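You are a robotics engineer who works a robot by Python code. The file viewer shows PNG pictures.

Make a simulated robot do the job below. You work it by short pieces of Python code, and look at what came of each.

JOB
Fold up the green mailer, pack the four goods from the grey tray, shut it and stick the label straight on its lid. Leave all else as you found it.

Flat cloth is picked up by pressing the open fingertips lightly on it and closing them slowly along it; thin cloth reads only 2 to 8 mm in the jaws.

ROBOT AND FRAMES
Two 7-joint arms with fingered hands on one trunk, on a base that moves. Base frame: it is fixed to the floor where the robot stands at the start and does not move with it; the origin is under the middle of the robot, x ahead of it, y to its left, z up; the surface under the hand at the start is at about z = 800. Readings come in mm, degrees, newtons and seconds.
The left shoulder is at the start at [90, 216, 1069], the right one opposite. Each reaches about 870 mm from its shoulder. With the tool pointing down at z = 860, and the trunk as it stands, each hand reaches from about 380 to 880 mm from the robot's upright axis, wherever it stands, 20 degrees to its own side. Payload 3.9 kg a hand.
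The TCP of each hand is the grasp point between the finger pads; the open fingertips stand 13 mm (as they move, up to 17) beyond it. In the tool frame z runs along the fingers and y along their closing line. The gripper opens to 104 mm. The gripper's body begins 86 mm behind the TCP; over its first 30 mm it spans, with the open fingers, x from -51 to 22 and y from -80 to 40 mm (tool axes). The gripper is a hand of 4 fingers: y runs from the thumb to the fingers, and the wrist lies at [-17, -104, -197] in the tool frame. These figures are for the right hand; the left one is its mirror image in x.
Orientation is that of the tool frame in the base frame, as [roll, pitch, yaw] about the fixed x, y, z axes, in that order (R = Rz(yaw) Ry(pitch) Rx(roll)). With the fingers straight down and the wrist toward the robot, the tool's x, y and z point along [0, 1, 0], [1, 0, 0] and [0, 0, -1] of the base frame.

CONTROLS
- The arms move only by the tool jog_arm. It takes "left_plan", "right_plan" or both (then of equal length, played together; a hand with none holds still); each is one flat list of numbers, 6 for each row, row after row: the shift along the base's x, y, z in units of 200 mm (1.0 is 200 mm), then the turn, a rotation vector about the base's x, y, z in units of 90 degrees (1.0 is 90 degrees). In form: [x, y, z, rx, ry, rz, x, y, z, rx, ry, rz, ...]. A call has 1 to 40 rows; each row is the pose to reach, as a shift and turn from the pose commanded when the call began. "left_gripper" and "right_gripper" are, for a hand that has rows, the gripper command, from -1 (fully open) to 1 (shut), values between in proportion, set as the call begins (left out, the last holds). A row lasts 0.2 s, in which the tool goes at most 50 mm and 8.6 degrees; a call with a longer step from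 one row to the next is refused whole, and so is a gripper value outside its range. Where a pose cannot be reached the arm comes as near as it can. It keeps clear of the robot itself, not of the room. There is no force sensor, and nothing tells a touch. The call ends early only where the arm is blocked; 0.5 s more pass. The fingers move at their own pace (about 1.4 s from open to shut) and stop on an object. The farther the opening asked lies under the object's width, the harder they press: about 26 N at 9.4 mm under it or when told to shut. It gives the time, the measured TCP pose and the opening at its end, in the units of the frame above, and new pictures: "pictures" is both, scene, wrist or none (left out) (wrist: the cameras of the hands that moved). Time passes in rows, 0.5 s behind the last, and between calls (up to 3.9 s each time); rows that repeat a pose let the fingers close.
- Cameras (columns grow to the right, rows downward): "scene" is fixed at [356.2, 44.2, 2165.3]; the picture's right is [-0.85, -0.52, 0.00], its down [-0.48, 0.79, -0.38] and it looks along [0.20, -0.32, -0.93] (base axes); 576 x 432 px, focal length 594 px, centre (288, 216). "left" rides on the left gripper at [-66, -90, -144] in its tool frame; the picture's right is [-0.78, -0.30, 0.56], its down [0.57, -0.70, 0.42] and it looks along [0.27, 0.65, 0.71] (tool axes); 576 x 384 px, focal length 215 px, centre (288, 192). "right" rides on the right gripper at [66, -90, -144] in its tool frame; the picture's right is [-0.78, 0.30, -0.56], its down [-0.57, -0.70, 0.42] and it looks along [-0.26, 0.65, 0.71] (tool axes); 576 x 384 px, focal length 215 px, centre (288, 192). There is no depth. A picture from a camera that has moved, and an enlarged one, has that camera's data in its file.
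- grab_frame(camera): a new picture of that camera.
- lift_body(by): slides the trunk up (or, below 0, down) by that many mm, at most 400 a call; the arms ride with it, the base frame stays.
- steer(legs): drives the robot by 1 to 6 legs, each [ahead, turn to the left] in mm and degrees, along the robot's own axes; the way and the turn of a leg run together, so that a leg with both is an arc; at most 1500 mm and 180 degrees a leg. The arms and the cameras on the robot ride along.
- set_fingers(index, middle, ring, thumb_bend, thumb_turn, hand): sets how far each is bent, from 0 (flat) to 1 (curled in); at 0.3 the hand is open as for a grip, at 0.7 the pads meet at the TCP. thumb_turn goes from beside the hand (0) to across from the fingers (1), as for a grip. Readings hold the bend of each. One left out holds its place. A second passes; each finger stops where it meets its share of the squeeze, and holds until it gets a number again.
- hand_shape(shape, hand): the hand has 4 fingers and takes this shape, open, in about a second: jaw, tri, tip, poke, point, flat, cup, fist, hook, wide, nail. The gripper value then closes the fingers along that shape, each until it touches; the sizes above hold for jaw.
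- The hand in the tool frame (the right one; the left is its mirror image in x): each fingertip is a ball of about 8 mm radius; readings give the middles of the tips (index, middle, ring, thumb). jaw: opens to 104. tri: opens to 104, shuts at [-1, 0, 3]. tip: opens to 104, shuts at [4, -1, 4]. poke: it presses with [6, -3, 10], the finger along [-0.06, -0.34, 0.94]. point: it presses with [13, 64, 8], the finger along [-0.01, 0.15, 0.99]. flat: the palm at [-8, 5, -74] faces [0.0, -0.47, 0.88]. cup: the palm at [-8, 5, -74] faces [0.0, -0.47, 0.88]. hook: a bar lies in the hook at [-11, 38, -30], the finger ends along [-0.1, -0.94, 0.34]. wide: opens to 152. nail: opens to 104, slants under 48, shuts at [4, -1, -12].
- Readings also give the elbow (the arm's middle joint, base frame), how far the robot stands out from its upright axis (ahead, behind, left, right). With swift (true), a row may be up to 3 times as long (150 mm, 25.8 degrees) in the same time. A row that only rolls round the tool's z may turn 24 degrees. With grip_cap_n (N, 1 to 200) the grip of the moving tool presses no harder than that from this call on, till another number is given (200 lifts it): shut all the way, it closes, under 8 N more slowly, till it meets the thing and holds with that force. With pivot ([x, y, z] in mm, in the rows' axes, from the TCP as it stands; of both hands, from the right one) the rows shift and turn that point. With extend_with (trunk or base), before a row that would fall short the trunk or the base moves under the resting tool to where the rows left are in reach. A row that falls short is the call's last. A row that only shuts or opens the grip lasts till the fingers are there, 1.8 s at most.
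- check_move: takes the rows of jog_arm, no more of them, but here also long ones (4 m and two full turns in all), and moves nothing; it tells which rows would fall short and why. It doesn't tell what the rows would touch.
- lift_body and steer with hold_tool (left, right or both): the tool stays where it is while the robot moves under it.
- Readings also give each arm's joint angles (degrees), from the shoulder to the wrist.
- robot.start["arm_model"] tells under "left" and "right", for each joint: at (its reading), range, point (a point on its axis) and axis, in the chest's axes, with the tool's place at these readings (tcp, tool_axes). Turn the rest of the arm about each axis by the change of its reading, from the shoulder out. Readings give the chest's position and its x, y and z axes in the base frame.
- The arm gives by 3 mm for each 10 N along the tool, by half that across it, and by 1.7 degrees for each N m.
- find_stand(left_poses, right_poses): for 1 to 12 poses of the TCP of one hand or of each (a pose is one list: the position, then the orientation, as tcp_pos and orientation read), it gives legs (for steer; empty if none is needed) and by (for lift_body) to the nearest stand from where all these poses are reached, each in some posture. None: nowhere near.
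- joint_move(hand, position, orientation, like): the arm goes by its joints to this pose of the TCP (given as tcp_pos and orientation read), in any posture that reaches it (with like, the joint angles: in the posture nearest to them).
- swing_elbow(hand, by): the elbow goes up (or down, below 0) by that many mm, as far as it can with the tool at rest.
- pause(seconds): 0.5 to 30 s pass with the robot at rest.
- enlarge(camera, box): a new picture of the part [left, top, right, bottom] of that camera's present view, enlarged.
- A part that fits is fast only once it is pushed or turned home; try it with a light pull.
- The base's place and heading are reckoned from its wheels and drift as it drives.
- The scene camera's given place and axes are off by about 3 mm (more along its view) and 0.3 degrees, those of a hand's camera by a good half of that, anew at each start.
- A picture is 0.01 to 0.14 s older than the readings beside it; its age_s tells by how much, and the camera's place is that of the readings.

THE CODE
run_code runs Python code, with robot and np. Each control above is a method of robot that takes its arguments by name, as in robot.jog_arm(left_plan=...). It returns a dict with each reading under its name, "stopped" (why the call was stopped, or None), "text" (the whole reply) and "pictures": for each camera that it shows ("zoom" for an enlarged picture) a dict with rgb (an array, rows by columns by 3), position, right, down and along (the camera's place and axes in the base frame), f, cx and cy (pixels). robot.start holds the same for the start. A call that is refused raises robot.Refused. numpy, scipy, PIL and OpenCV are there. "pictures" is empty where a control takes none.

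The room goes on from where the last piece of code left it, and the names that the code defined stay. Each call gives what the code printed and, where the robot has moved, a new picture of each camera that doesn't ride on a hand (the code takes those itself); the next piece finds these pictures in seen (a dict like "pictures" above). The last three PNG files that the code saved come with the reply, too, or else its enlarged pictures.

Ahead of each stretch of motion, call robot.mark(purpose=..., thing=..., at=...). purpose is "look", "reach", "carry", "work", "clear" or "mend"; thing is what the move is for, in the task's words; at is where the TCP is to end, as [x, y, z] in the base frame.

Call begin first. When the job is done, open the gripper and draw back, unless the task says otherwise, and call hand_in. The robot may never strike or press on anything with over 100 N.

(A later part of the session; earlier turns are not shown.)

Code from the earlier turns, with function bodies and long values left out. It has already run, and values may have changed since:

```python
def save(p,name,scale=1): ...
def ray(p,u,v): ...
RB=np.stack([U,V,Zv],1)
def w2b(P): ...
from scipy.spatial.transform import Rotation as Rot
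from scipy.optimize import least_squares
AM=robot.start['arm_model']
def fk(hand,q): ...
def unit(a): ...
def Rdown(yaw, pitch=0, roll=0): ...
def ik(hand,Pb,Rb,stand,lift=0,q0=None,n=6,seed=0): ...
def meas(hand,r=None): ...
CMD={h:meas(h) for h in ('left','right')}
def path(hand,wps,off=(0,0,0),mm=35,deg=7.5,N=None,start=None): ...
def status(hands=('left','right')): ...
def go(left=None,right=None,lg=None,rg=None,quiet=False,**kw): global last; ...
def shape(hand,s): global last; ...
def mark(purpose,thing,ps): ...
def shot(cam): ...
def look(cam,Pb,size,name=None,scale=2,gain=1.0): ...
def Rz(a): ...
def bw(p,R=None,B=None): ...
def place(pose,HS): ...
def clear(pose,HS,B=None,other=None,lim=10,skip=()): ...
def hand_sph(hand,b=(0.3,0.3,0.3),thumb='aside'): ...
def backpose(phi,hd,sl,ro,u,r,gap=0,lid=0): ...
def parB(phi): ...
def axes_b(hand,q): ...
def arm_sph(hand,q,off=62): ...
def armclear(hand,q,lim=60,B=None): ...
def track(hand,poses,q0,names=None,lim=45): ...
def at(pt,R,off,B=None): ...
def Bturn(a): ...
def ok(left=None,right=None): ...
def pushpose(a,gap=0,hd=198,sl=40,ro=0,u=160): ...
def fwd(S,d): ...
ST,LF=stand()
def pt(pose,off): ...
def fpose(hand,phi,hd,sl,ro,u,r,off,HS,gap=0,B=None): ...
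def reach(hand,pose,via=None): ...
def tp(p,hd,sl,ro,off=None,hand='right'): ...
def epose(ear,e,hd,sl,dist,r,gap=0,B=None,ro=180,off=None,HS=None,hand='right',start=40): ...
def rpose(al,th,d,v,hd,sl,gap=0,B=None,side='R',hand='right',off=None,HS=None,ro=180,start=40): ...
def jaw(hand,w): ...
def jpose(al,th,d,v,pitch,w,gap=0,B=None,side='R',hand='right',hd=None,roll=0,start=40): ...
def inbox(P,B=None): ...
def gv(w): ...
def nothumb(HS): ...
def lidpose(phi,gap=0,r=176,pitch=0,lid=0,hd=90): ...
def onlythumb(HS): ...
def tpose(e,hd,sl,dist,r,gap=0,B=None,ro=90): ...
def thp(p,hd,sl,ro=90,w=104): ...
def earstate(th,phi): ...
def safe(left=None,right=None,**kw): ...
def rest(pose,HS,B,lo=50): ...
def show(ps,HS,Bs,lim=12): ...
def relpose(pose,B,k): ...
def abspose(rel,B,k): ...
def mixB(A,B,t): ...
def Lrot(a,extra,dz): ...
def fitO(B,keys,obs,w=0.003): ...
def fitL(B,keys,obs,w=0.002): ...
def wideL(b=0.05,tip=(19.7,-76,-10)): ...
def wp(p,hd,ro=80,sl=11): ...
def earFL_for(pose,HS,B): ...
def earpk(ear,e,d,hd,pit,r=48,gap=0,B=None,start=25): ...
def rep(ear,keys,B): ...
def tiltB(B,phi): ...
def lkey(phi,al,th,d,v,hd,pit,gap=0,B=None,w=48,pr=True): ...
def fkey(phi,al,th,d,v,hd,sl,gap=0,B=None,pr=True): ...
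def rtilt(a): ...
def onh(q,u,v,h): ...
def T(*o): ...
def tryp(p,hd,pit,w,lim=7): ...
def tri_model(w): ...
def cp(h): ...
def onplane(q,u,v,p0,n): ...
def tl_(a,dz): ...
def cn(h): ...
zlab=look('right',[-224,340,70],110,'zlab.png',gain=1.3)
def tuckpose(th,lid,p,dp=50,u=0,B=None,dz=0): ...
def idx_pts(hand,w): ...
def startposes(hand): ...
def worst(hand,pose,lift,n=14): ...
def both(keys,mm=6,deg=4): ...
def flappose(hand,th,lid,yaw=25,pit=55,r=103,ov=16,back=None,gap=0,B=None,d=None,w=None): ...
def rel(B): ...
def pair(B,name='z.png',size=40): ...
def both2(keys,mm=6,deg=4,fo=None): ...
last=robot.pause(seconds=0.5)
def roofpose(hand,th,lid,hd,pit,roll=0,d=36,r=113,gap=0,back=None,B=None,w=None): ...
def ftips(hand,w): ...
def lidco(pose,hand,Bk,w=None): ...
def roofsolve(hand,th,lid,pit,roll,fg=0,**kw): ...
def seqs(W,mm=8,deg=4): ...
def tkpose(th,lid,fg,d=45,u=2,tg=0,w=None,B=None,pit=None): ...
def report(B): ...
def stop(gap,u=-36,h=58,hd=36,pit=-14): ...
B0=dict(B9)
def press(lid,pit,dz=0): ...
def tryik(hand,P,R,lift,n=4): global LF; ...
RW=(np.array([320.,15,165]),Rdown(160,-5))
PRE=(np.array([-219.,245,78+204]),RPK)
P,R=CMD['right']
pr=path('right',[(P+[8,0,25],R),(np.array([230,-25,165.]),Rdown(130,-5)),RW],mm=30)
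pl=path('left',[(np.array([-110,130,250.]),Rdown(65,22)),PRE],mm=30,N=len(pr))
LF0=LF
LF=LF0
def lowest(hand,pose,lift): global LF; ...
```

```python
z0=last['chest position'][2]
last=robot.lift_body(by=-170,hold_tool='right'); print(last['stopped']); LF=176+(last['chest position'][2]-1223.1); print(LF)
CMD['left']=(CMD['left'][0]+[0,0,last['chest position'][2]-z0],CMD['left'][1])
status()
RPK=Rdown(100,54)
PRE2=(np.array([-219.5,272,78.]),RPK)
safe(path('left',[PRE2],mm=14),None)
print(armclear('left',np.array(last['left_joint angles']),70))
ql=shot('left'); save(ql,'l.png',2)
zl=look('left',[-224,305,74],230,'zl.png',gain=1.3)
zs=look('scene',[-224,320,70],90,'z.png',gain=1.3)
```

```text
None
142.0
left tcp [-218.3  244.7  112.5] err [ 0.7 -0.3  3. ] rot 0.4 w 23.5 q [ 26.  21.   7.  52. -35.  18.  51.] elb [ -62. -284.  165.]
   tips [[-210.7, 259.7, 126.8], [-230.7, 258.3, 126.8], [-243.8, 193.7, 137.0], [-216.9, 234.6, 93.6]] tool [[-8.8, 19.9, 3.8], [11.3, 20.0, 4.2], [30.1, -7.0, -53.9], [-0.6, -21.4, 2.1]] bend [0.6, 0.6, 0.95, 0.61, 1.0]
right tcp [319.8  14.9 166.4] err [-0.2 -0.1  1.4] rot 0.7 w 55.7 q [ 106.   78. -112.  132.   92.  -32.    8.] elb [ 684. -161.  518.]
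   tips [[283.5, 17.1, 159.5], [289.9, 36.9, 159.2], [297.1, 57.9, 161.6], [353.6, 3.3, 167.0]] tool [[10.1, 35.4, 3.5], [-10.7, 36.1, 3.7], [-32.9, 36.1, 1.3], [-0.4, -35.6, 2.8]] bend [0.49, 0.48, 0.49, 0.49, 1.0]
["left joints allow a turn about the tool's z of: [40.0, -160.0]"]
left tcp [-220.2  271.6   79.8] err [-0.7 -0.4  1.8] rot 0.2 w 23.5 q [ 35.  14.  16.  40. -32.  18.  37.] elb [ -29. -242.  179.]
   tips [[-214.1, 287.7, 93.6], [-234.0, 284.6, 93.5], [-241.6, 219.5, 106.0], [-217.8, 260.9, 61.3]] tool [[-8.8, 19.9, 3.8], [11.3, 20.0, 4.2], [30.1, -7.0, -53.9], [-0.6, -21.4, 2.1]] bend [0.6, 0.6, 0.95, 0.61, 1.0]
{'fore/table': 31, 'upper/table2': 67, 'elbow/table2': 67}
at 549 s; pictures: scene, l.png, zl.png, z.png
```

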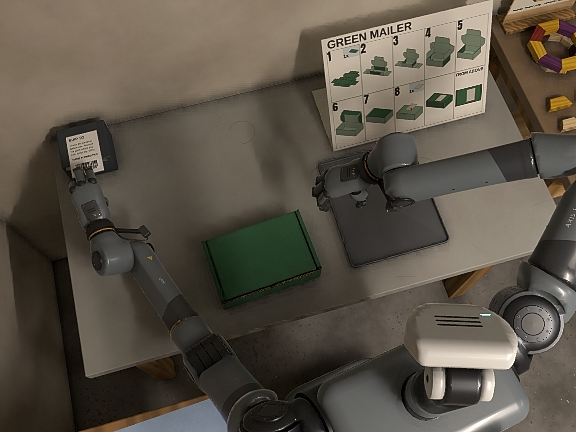

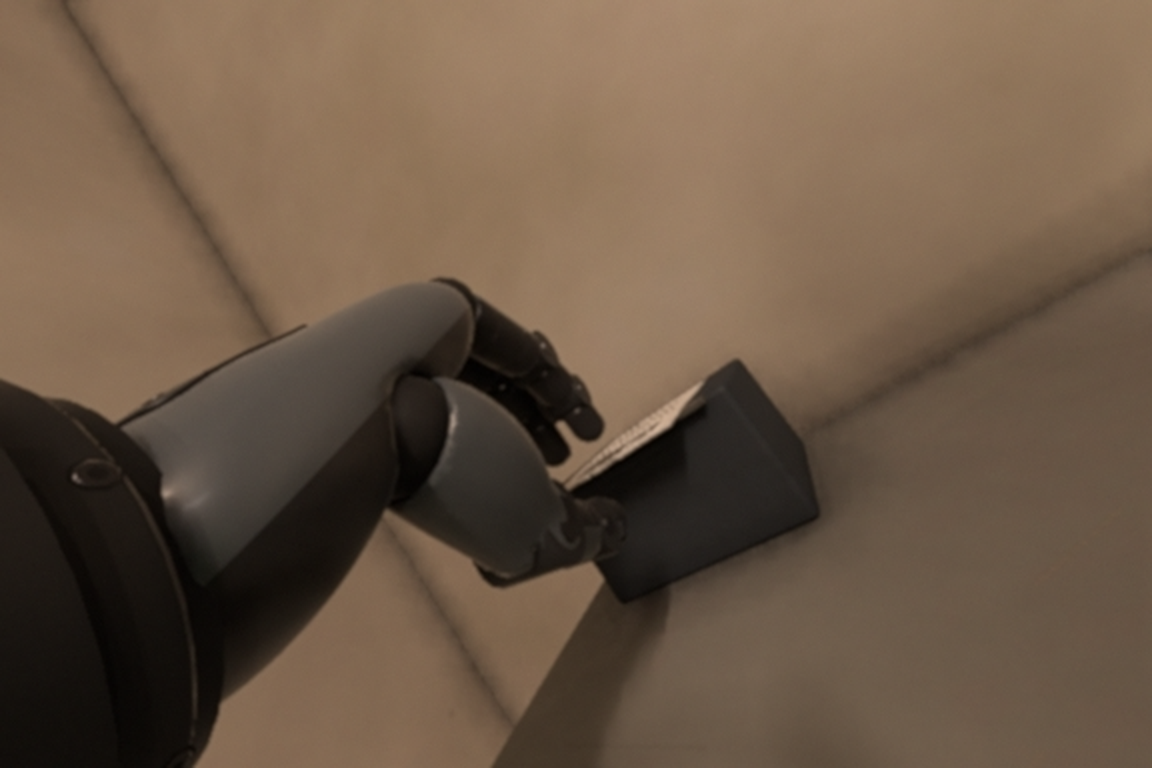

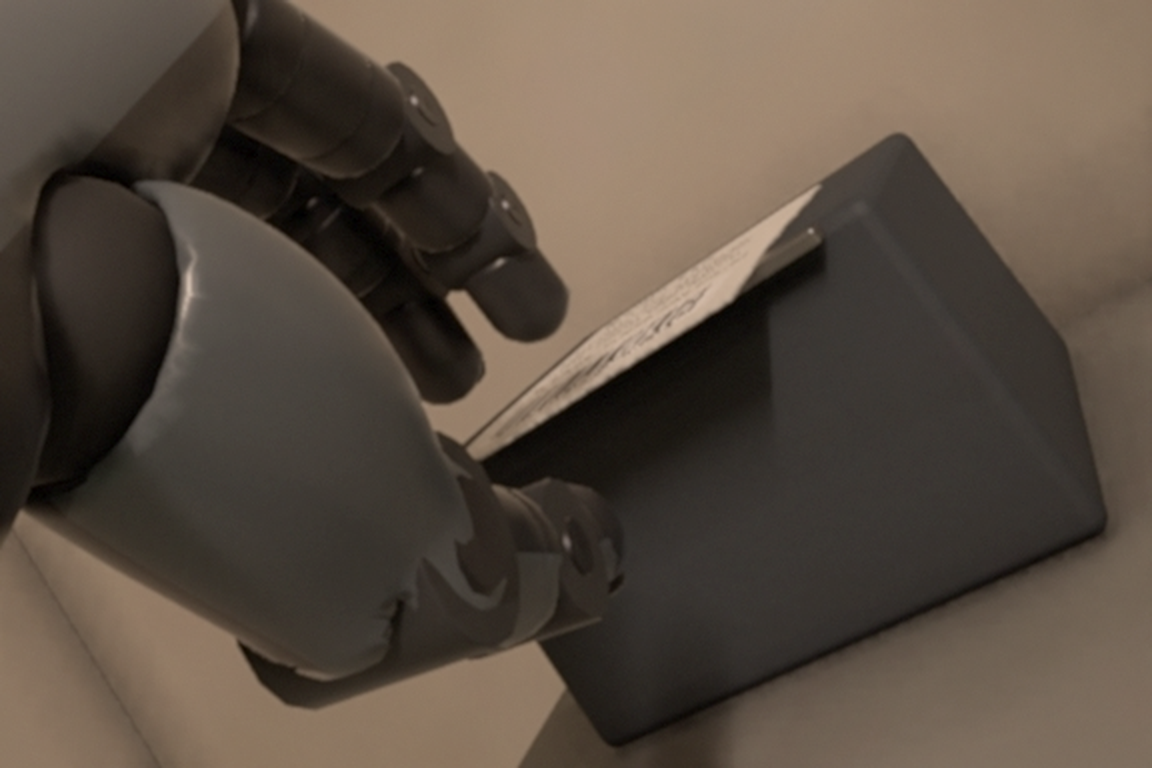

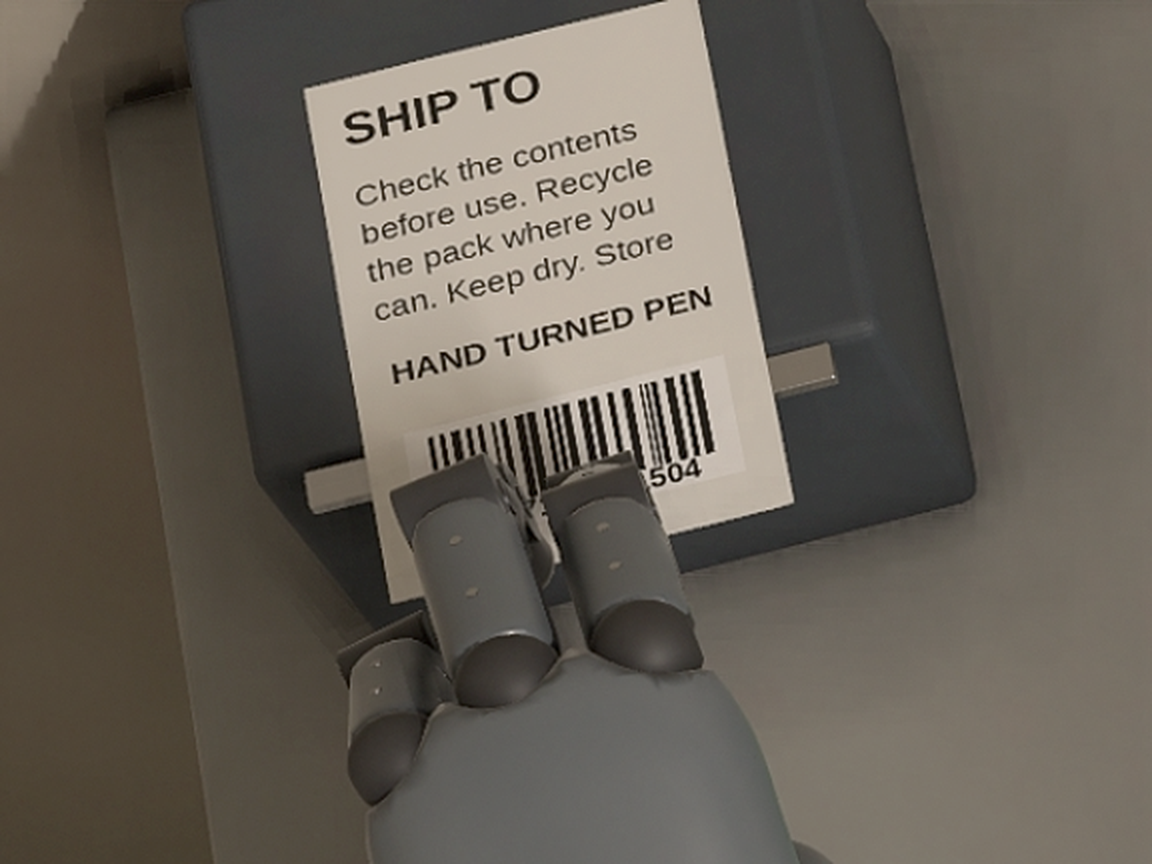

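```python
print('FR',T((zl,735,299),(zs,793,502)),T((zl,735,299),(zlab,602,620)))
print('BR',T((zl,821,184),(zlab,1055,402)))
print('bar',T((zl,816,232),(zs,836,377)),T((zl,816,232),(zlab,773,618)))
print('cam',w2b(zl['position']).round(1))
for v in (294,296,298):
    o,d=ray(zl,735/2,299/2); o=w2b(o); d=RB.T@d; print(v,(o+d*(v-o[1])/d[1]).round(1))
```

```text
FR (array([-185.2,  294.5,   73.2]), [1.8, 1.8]) (array([-185.8,  298. ,   72.9]), [0.1, 0.2])
BR (array([-185.3,  411.8,   74.9]), [0.4, 0.7])
bar (array([-173. ,  318.7,   73.2]), [1.9, 1.9]) (array([-173.5,  322. ,   73.1]), [1.2, 1.6])
cam [-125.5  116.6   91.4]
294 [-184.4  294.    73.3]
296 [-185.   296.    73.1]
298 [-185.7  298.    72.9]
at 549 s; pictures: none, as the robot has not moved
```

```python
PK=(np.array([-222.8,306.5,73.6]),RPK)
safe(path('left',[(np.array([-221,288,74.]),RPK),PK],mm=10),None)
go(left=[PK],lg=1.0,grip_cap_n=12)
zl=look('left',[-224,325,74],230,'zl.png',gain=1.3)
zs=look('scene',[-224,340,70],90,'z.png',gain=1.3)
zr=look('right',[-224,340,70],70,'r.png',gain=1.3)
```

```text
["left joints allow a turn about the tool's z of: [0.0, -100.0]"]
left tcp [-221.8  306.6   76.5] err [1.  0.1 2.9] rot 0.2 w 23.5 q [ 51.  17.  20.  13. -24.  27.  22.] elb [ -37. -185.  250.]
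   tips [[-215.7, 322.7, 90.3], [-235.6, 319.6, 90.2], [-243.2, 254.5, 102.7], [-219.4, 296.0, 58.0]] tool [[-8.8, 19.9, 3.8], [11.3, 20.0, 4.2], [30.1, -7.0, -53.9], [-0.6, -21.4, 2.1]] bend [0.6, 0.6, 0.95, 0.61, 1.0]
["left joints allow a turn about the tool's z of: [0.0, -100.0]"]
left tcp [-222.9  307.4   80.2] err [-0.1  0.9  6.6] rot 0.5 w 3.9 q [ 51.  18.  20.  13. -24.  27.  22.] elb [ -37. -185.  250.]
   tips [[-217.6, 316.8, 84.3], [-235.4, 313.1, 86.4], [-242.7, 250.4, 110.4], [-222.5, 305.1, 73.9]] tool [[-6.8, 8.2, 4.4], [11.4, 9.5, 2.7], [29.5, -6.3, -60.4], [0.0, -6.5, 1.7]] bend [0.69, 0.69, 0.99, 0.68, 1.0]
at 552 s; pictures: scene, zl.png, z.png, r.png
```

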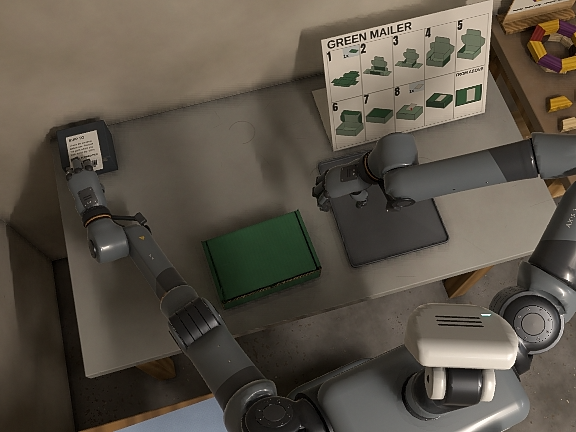

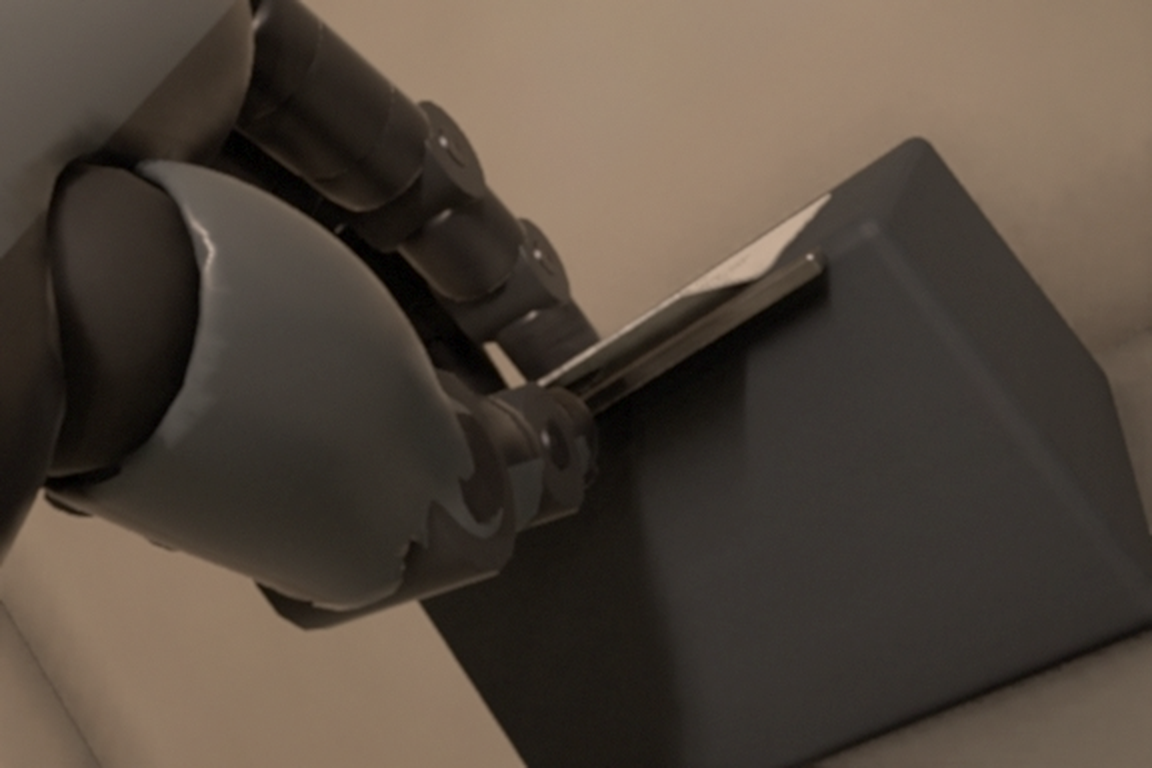

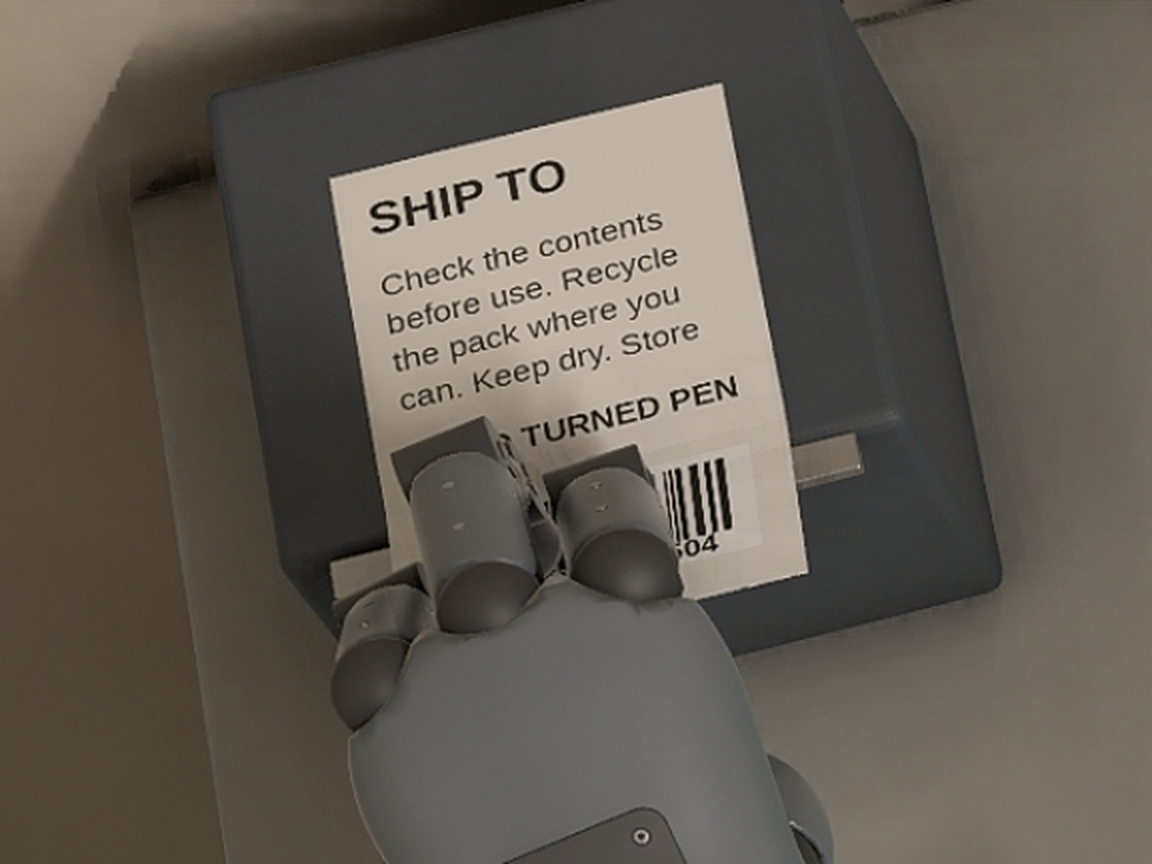

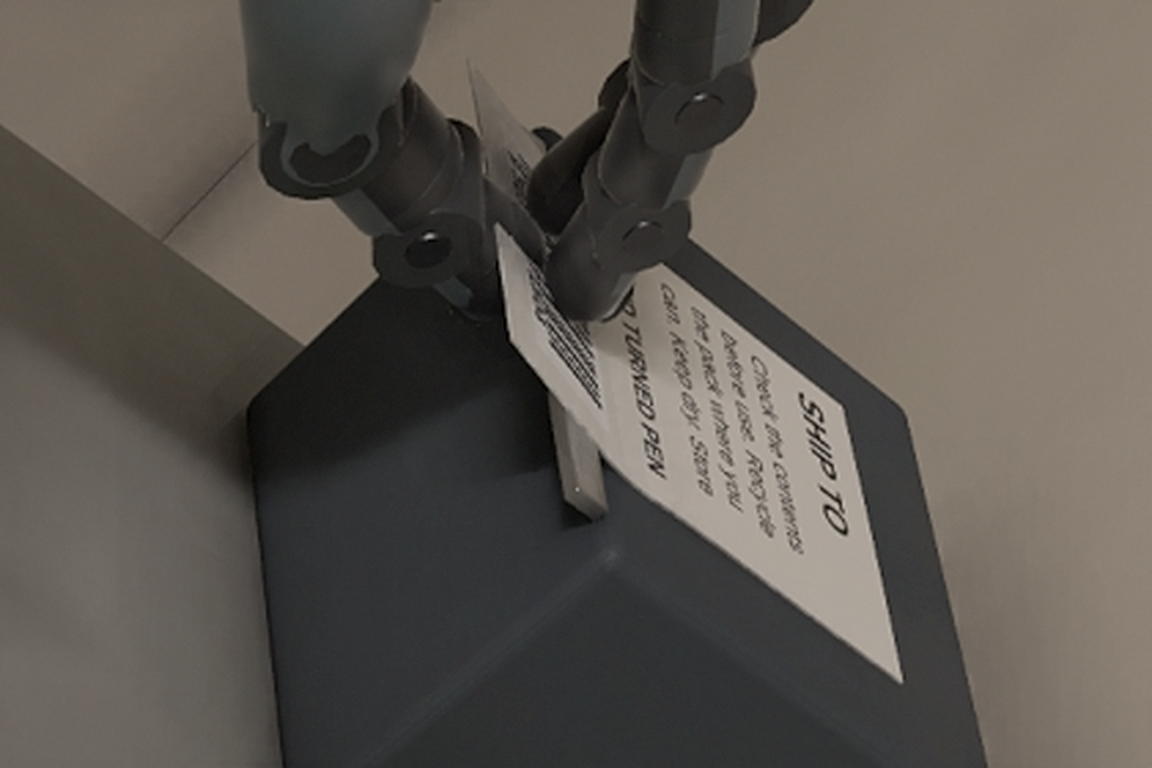

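```python
mark('carry','label',np.array([146,-62,112.]))
safe(path('left',[(PK[0]+[0,-2,10],RPK),(PK[0]+[2,-14,28],RPK)],mm=6),None)
zl=look('left',[-224,325,84],230,'zl.png',gain=1.3)
zs=look('scene',[-224,340,70],90,'z.png',gain=1.3)
zr=look('right',[-224,340,80],80,'r.png',gain=1.3)
```

```text
["left joints allow a turn about the tool's z of: [30.0, -140.0]"]
left tcp [-218.8  292.6  102.7] err [2.  0.1 1.1] rot 0.3 w 2.7 q [ 39.  16.  15.  37. -32.  16.  38.] elb [ -36. -226.  196.]
   tips [[-213.1, 300.2, 106.2], [-230.7, 296.2, 106.7], [-238.1, 232.4, 136.4], [-218.4, 290.2, 96.5]] tool [[-7.0, 6.6, 3.1], [11.0, 6.5, 2.2], [29.7, -5.9, -64.9], [0.0, -6.5, 1.7]] bend [0.71, 0.71, 1.0, 0.69, 1.0]
at 554 s; pictures: scene, zl.png, z.png, r.png
```

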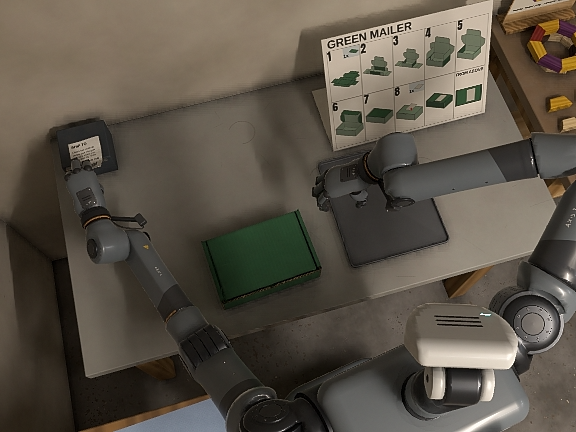

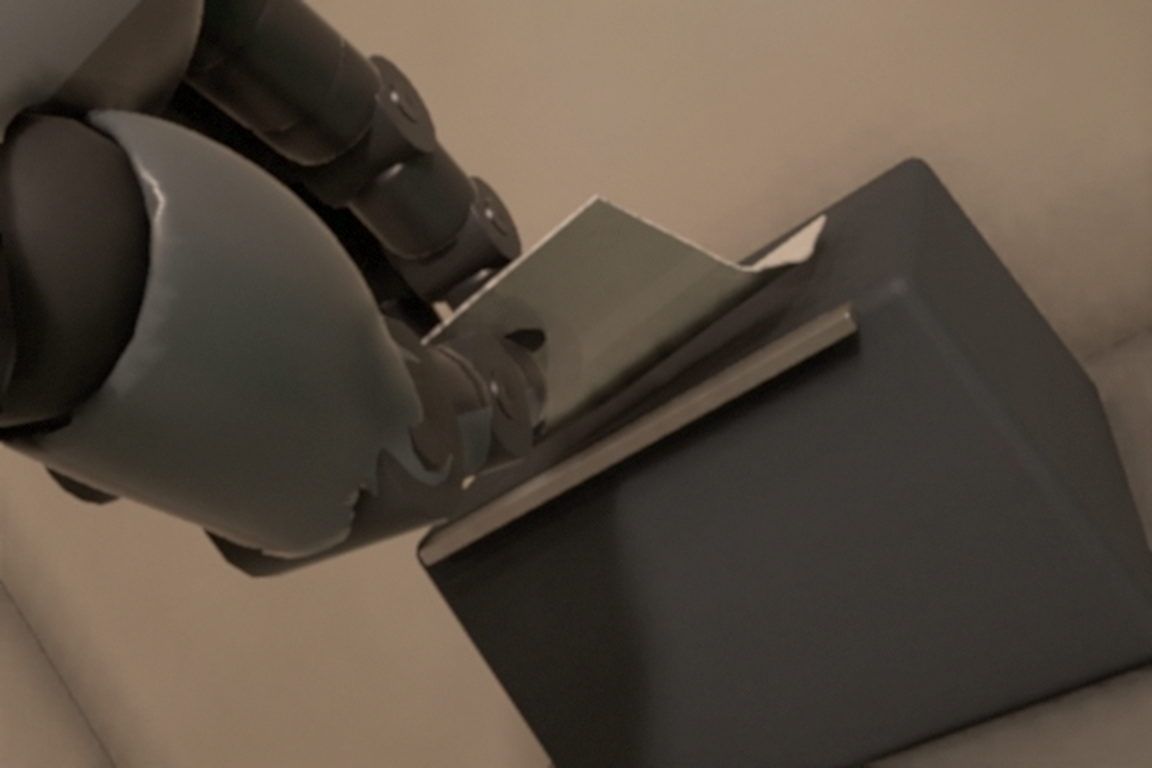

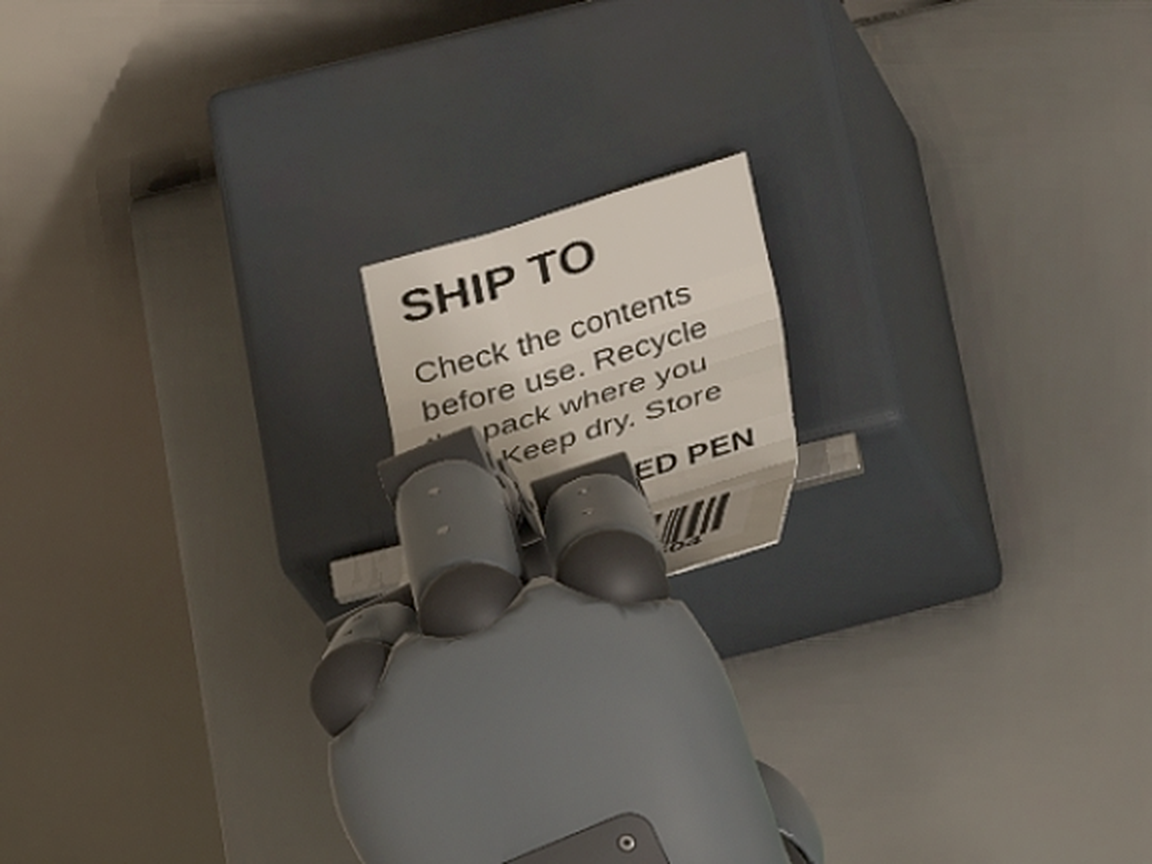

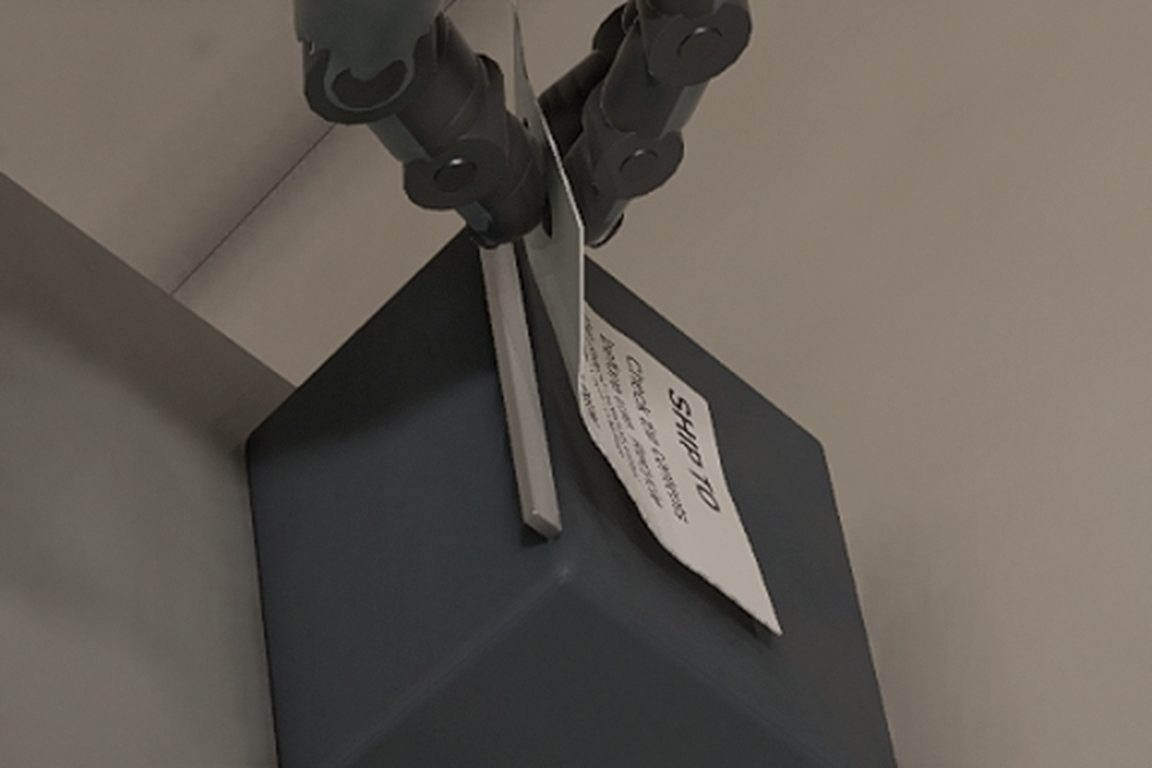

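```python
z0=last['chest position'][2]
last=robot.lift_body(by=150,hold_tool='right'); print(last['stopped']); LF=176+(last['chest position'][2]-1223.1); print(LF)
CMD['left']=(CMD['left'][0]+[0,0,last['chest position'][2]-z0],CMD['left'][1])
status()
Pl=meas('left')[0]
zl=look('left',Pl+[0,30,-35],260,'zl.png',gain=1.3)
zs=look('scene',Pl+[0,30,-35],90,'z.png',gain=1.3)
zr=look('right',Pl+[0,30,-35],110,'r.png',gain=1.3)
```

```text
None
291.9000000000001
left tcp [-219.5  292.4  251.9] err [ 1.3 -0.1  0.4] rot 0.2 w 2.7 q [ 39.  15.  17.  37. -35.  17.  39.] elb [ -33. -221.  345.]
   tips [[-213.7, 300.0, 255.4], [-231.3, 296.1, 255.9], [-238.9, 232.3, 285.5], [-219.1, 290.0, 245.7]] tool [[-7.0, 6.6, 3.1], [11.0, 6.5, 2.2], [29.7, -5.9, -64.9], [0.0, -6.5, 1.7]] bend [0.71, 0.71, 1.0, 0.69, 1.0]
right tcp [320.2  13.6 165.7] err [ 0.2 -1.4  0.7] rot 0.7 w 55.7 q [  84.   66. -116.  121.   56.  -20.   28.] elb [ 662. -117.  581.]
   tips [[283.9, 15.8, 158.8], [290.2, 35.6, 158.5], [297.5, 56.6, 160.8], [353.9, 2.0, 166.4]] tool [[10.1, 35.4, 3.5], [-10.7, 36.1, 3.7], [-32.9, 36.1, 1.3], [-0.4, -35.6, 2.8]] bend [0.49, 0.48, 0.49, 0.49, 1.0]
at 557 s; pictures: scene, zl.png, z.png, r.png
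```

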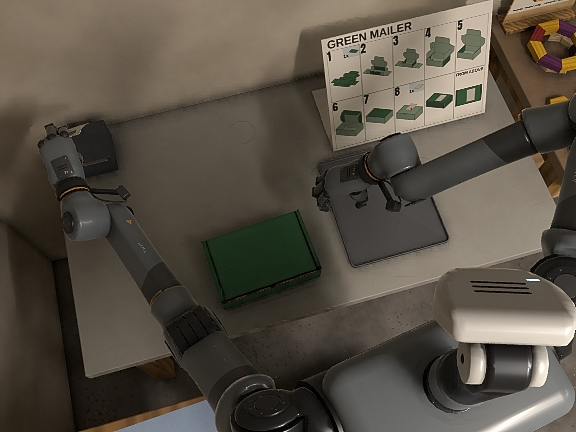

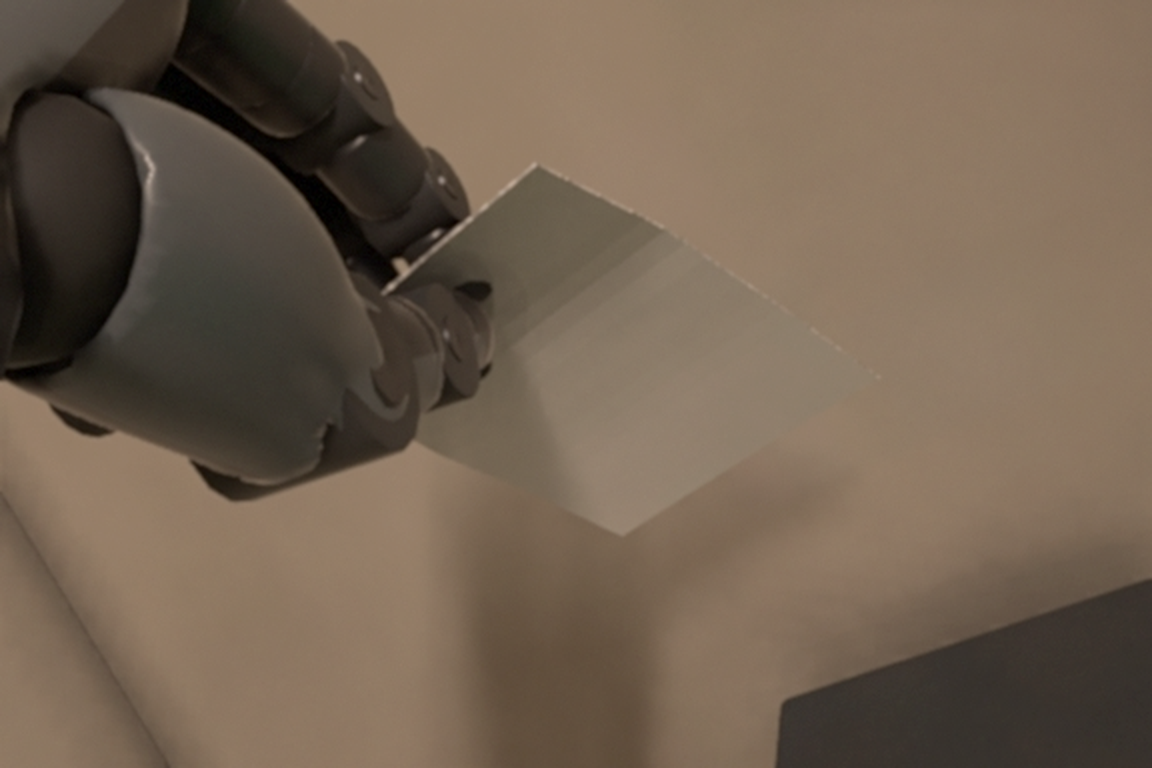

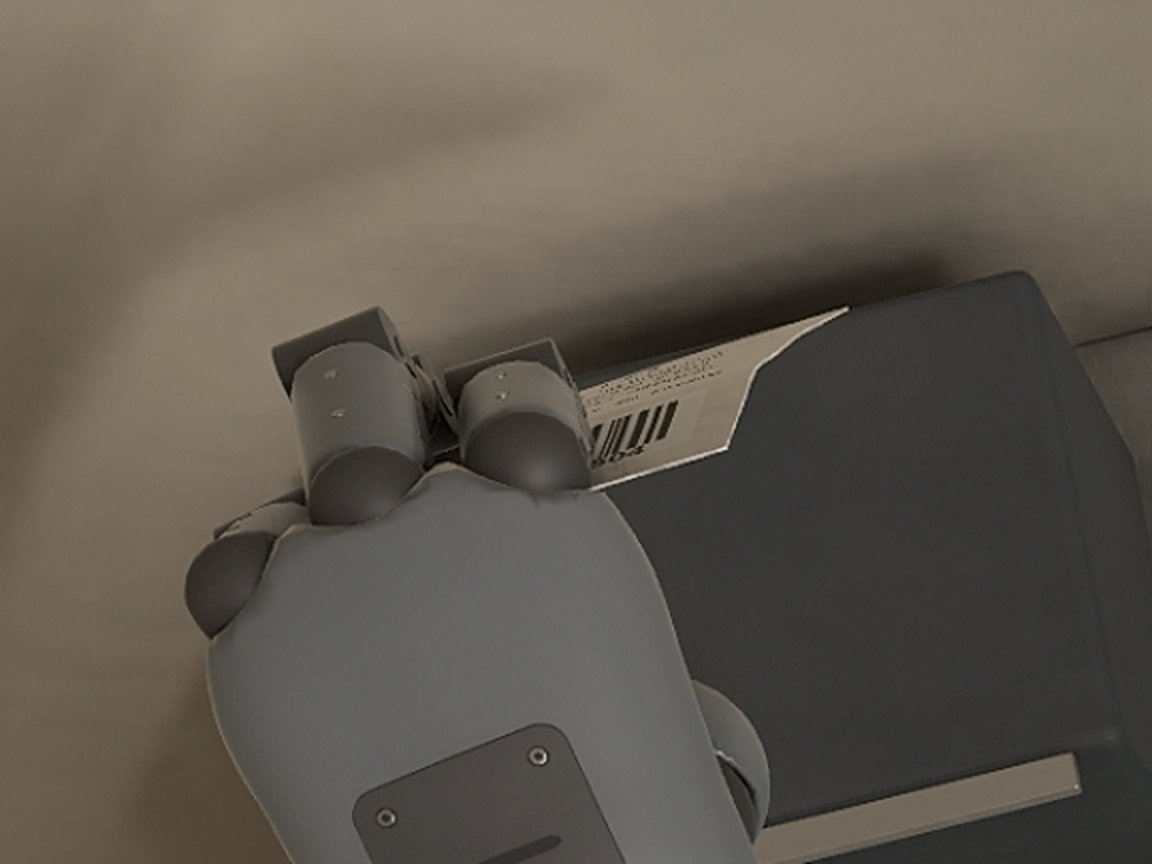

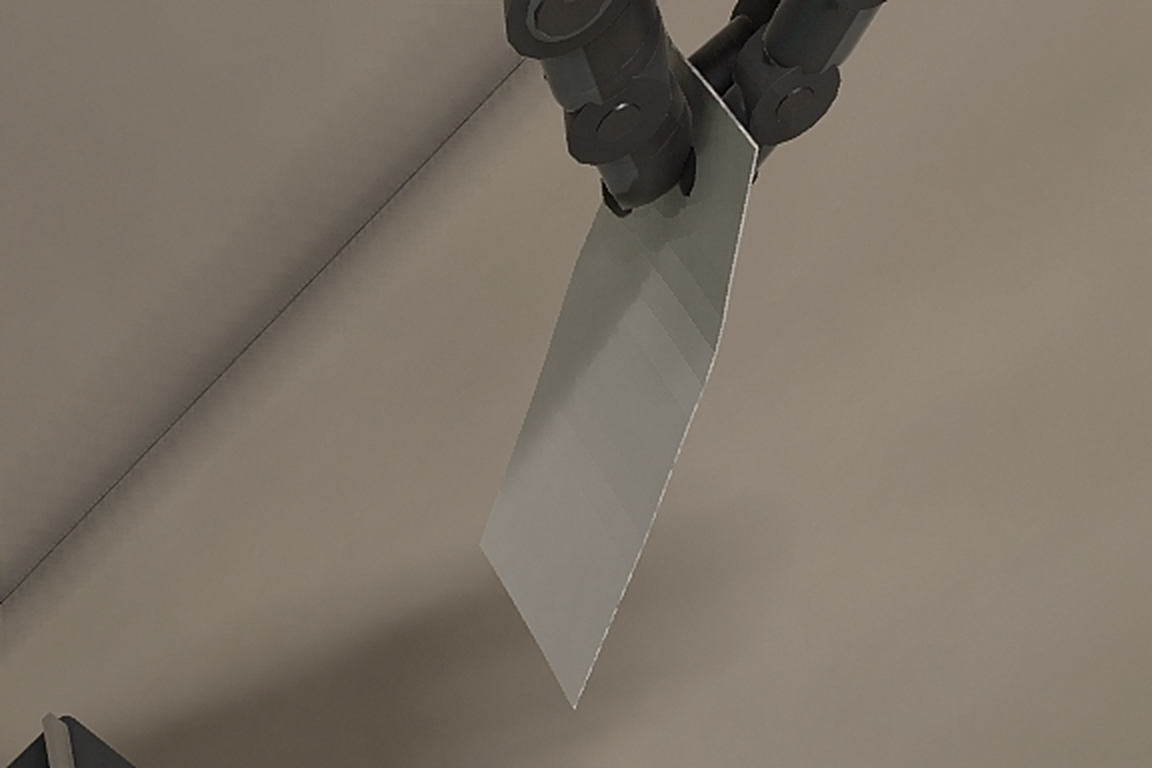

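```python
cFR=T((zl,537,163),(zr,757,148),(zs,728,448)); cBR=T((zl,882,379),(zr,575,709),(zs,849,308)); cBL=T((zl,623,536),(zr,480,545)); cK=T((zl,668,232),(zr,716,350),(zs,757,370))
print(cFR,cBR,cBL,cK)
print('LR only',T((zl,537,163),(zr,757,148)),T((zl,882,379),(zr,575,709)))
Pm,Rm=meas('left')
for n,c in (('FR',cFR),('K',cK),('BR',cBR),('BL',cBL)): print(n,(Rm.T@(c[0]-Pm)).round(1))
print(np.linalg.norm(cBR[0]-cBL[0]),np.linalg.norm(cBR[0]-cFR[0]),np.linalg.norm(cK[0]-cFR[0]))
zs=look('scene',[125,-20,78],150,'z.png',gain=1.6)
zr2=look('right',[125,-20,78],330,'r.png',gain=1.7)
```

```text
(array([-183.4,  283.8,  263.6]), [7.1, 7.4, 1.7]) (array([-176.4,  360.5,  181.1]), [9.5, 6.9, 4.6]) (array([-248.3,  354.7,  174.8]), [5.8, 6.1]) (array([-181.6,  312.9,  239.7]), [9.0, 8.6, 3.0])
LR only (array([-182.2,  282.6,  263.7]), [6.5, 7.6]) (array([-173.9,  357.1,  181.8]), [6.9, 7.2])
FR [-34.    0.7 -18.9]
K [-40.9  -1.8  18.1]
BR [-54.4 -21.9  89.8]
BL [ 17.4 -23.1  99.1]
72.4081487126967 112.863368725198 37.69960211991633
at 557 s; pictures: z.png, r.png
```

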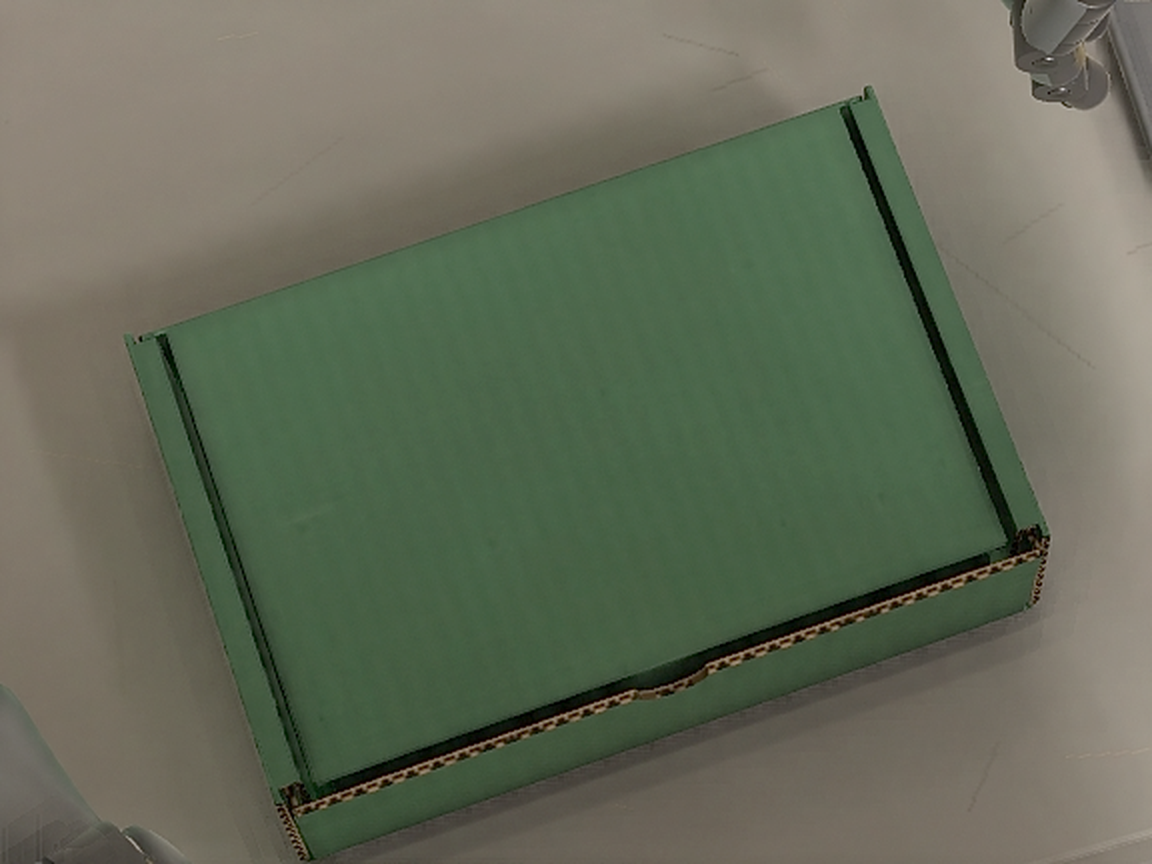

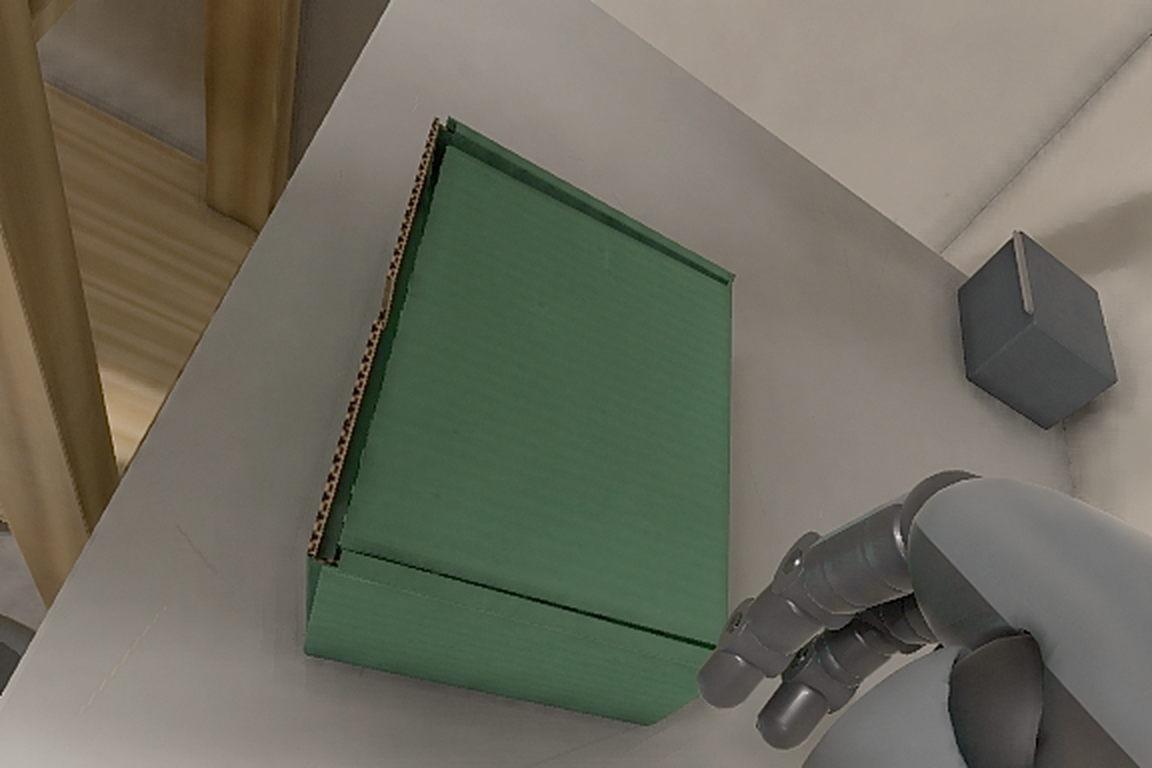

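```python
HLID=77.6
LIDC={k:onh(zs,x/2,y/2,HLID) for k,(x,y) in dict(BL=(168,333),BR=(841,106),FR=(1006,547),FL=(315,789)).items()}
print({k:v.round(1) for k,v in LIDC.items()})
ang=lambda a,b: np.degrees(np.arctan2(*(b-a)[1::-1]))
print(ang(LIDC['BL'],LIDC['BR']),ang(LIDC['FL'],LIDC['FR']),ang(LIDC['FL'],LIDC['BL'])-90,ang(LIDC['FR'],LIDC['BR'])-90)
print('R cam',[onh(zr2,x/2,y/2,HLID).round(1) for x,y in [(447,145),(729,283),(342,545)]], T((zs,315,789),(zr2,447,145)),T((zs,1006,547),(zr2,342,545)),T((zs,168,333),(zr2,729,283)))
LY=np.mean([ang(LIDC['BL'],LIDC['BR']),ang(LIDC['FL'],LIDC['FR']),ang(LIDC['FL'],LIDC['BL'])-90,ang(LIDC['FR'],LIDC['BR'])-90]); LCEN=np.mean(list(LIDC.values()),0); print(LY,LCEN)
QL=Rz(LY)
def lidf(P): return QL.T@(np.asarray(P,float)-LCEN)
def lidw(p): return QL@np.asarray(p,float)+LCEN
B0=dict(B0,yaw=LY,lid=90,back=90,tuck=88,dustL=88,dustR=88); c=LCEN-QL@[0,2,0]; B0['x'],B0['y']=c[0],c[1]; BX=dict(B0)
ez=unit([-0.172,-0.05,0.98]); ex=unit(np.cross([0,1,0.05],ez)); ey=np.cross(ez,ex); LT=np.stack([ex,ey,ez],1); print(LT.round(3))
PIN=np.array([-34,0.7,-18.9])+ex*38.3+ez*19; print(PIN)
def labpose(p,beta,dyaw=0,roll=0):
    R=QL@Rdown(90+dyaw,90-beta,roll)@LT.T; return (lidw(p)-R@PIN,R)
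HTL=hand_sph('left',(.7,.7,1.0),0)
for p,b in (([20,-17,72],28),([20,-34,23],28)):
    P_=labpose(p,b); print(P_[0].round(1),clear(P_,HTL,B0,lim=15),tryik('left',*P_,LF))
HOV=labpose([20,-17,78],28)
pl=path('left',[(np.array([-150,200,255.]),Rdown(100,55)),(np.array([60,20,235.]),HOV[1]),(HOV[0]+[-10,3,30],HOV[1]),HOV],mm=34)
print(len(pl),ok(pl+path('left',[labpose([20,-34,23],28)],start=HOV),None))
track('left',pl[::3]+[HOV,labpose([20,-34,23],28)],last['left_joint angles']);
```

```text
{'BL': array([14. , 45.7, 77.6]), 'BR': array([228.6,  61.6,  77.6]), 'FR': array([236.5, -86.7,  77.6]), 'FL': array([  23.7, -102.1,   77.6])}
4.245865326009773 4.133020719160588 3.7649935009621487 3.0527848171531957
R cam [array([ 27.1, -98.2,  77.6]), array([ 6.6, 46.7, 77.6]), array([235.4, -83.1,  77.6])] (array([ 23.3, -99.8,  74.3]), [2.4, 1.7]) (array([235.9, -84.7,  76.8]), [3.1, 3.2]) (array([14.2, 44. , 82.5]), [0.3, 0.2])
3.7991660908214264 [125.70713715 -20.3800797   77.6       ]
[[ 0.985 -0.    -0.173]
 [-0.009  0.999 -0.05 ]
 [ 0.172  0.051  0.984]]
[ 0.44450631 -0.58380284  6.39462069]
[148.7 -41.3 152.8] {} (np.float64(0.0), [-25.0, 16.0, -46.0, 110.0, 61.0, 49.0, -73.0], 'elb', [18.0, -546.0, 273.0], 'wr', [180.0, -262.0, 142.0], {})
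[149.8 -58.3 103.8] {'thumb/front': 2, 'thumb/lid': 4, 'thumbtip/lid': 9, 'thumb/tuck': 4} (np.float64(0.0), [-21.0, 17.0, -50.0, 100.0, 59.0, 57.0, -66.0], 'elb', [11.0, -532.0, 269.0], 'wr', [181.0, -279.0, 93.0], {})
16 left hand would fall short: row 8, 9, 10, 11, 12, 13, 14, 15, 16, 17, 18 (row 8: the arm would meet the robot's body; short by 8.0 mm and 0.0 degrees; another posture of 
0 0.0 [ 28.  16.   8.  54. -25.   9.  37.] elb [ -35. -267.  310.] wr [-179.   46.  282.] {}
1 0.0 [  9.   8.   4.  83. -21.  -0.  29.] elb [   1. -357.  261.] wr [-115.  -32.  279.] {}
2 0.0 [ -5.  -7.   0. 101.  -8.   0.  -1.] elb [  86. -422.  250.] wr [-35. -97. 258.] {}
3 0.0 [-23. -10. -12. 120.  49.   2. -65.] elb [ 124. -503.  265.] wr [  44. -162.  237.] {}
4 0.0 [-21.  24. -37. 124.  81.  41. -85.] elb [ -31. -533.  279.] wr [ 120. -222.  207.] {}
5 0.0 [-15.  26. -54. 113.  75.  60. -80.] elb [ -39. -508.  274.] wr [ 180. -262.  148.] {}
6 0.0 [-15.  26. -54. 113.  75.  60. -80.] elb [ -39. -508.  274.] wr [ 180. -262.  148.] {}
7 0.0 [-15.  23. -56. 101.  68.  64. -70.] elb [ -25. -505.  268.] wr [ 181. -279.   93.] {}
at 557 s; pictures: scene
```

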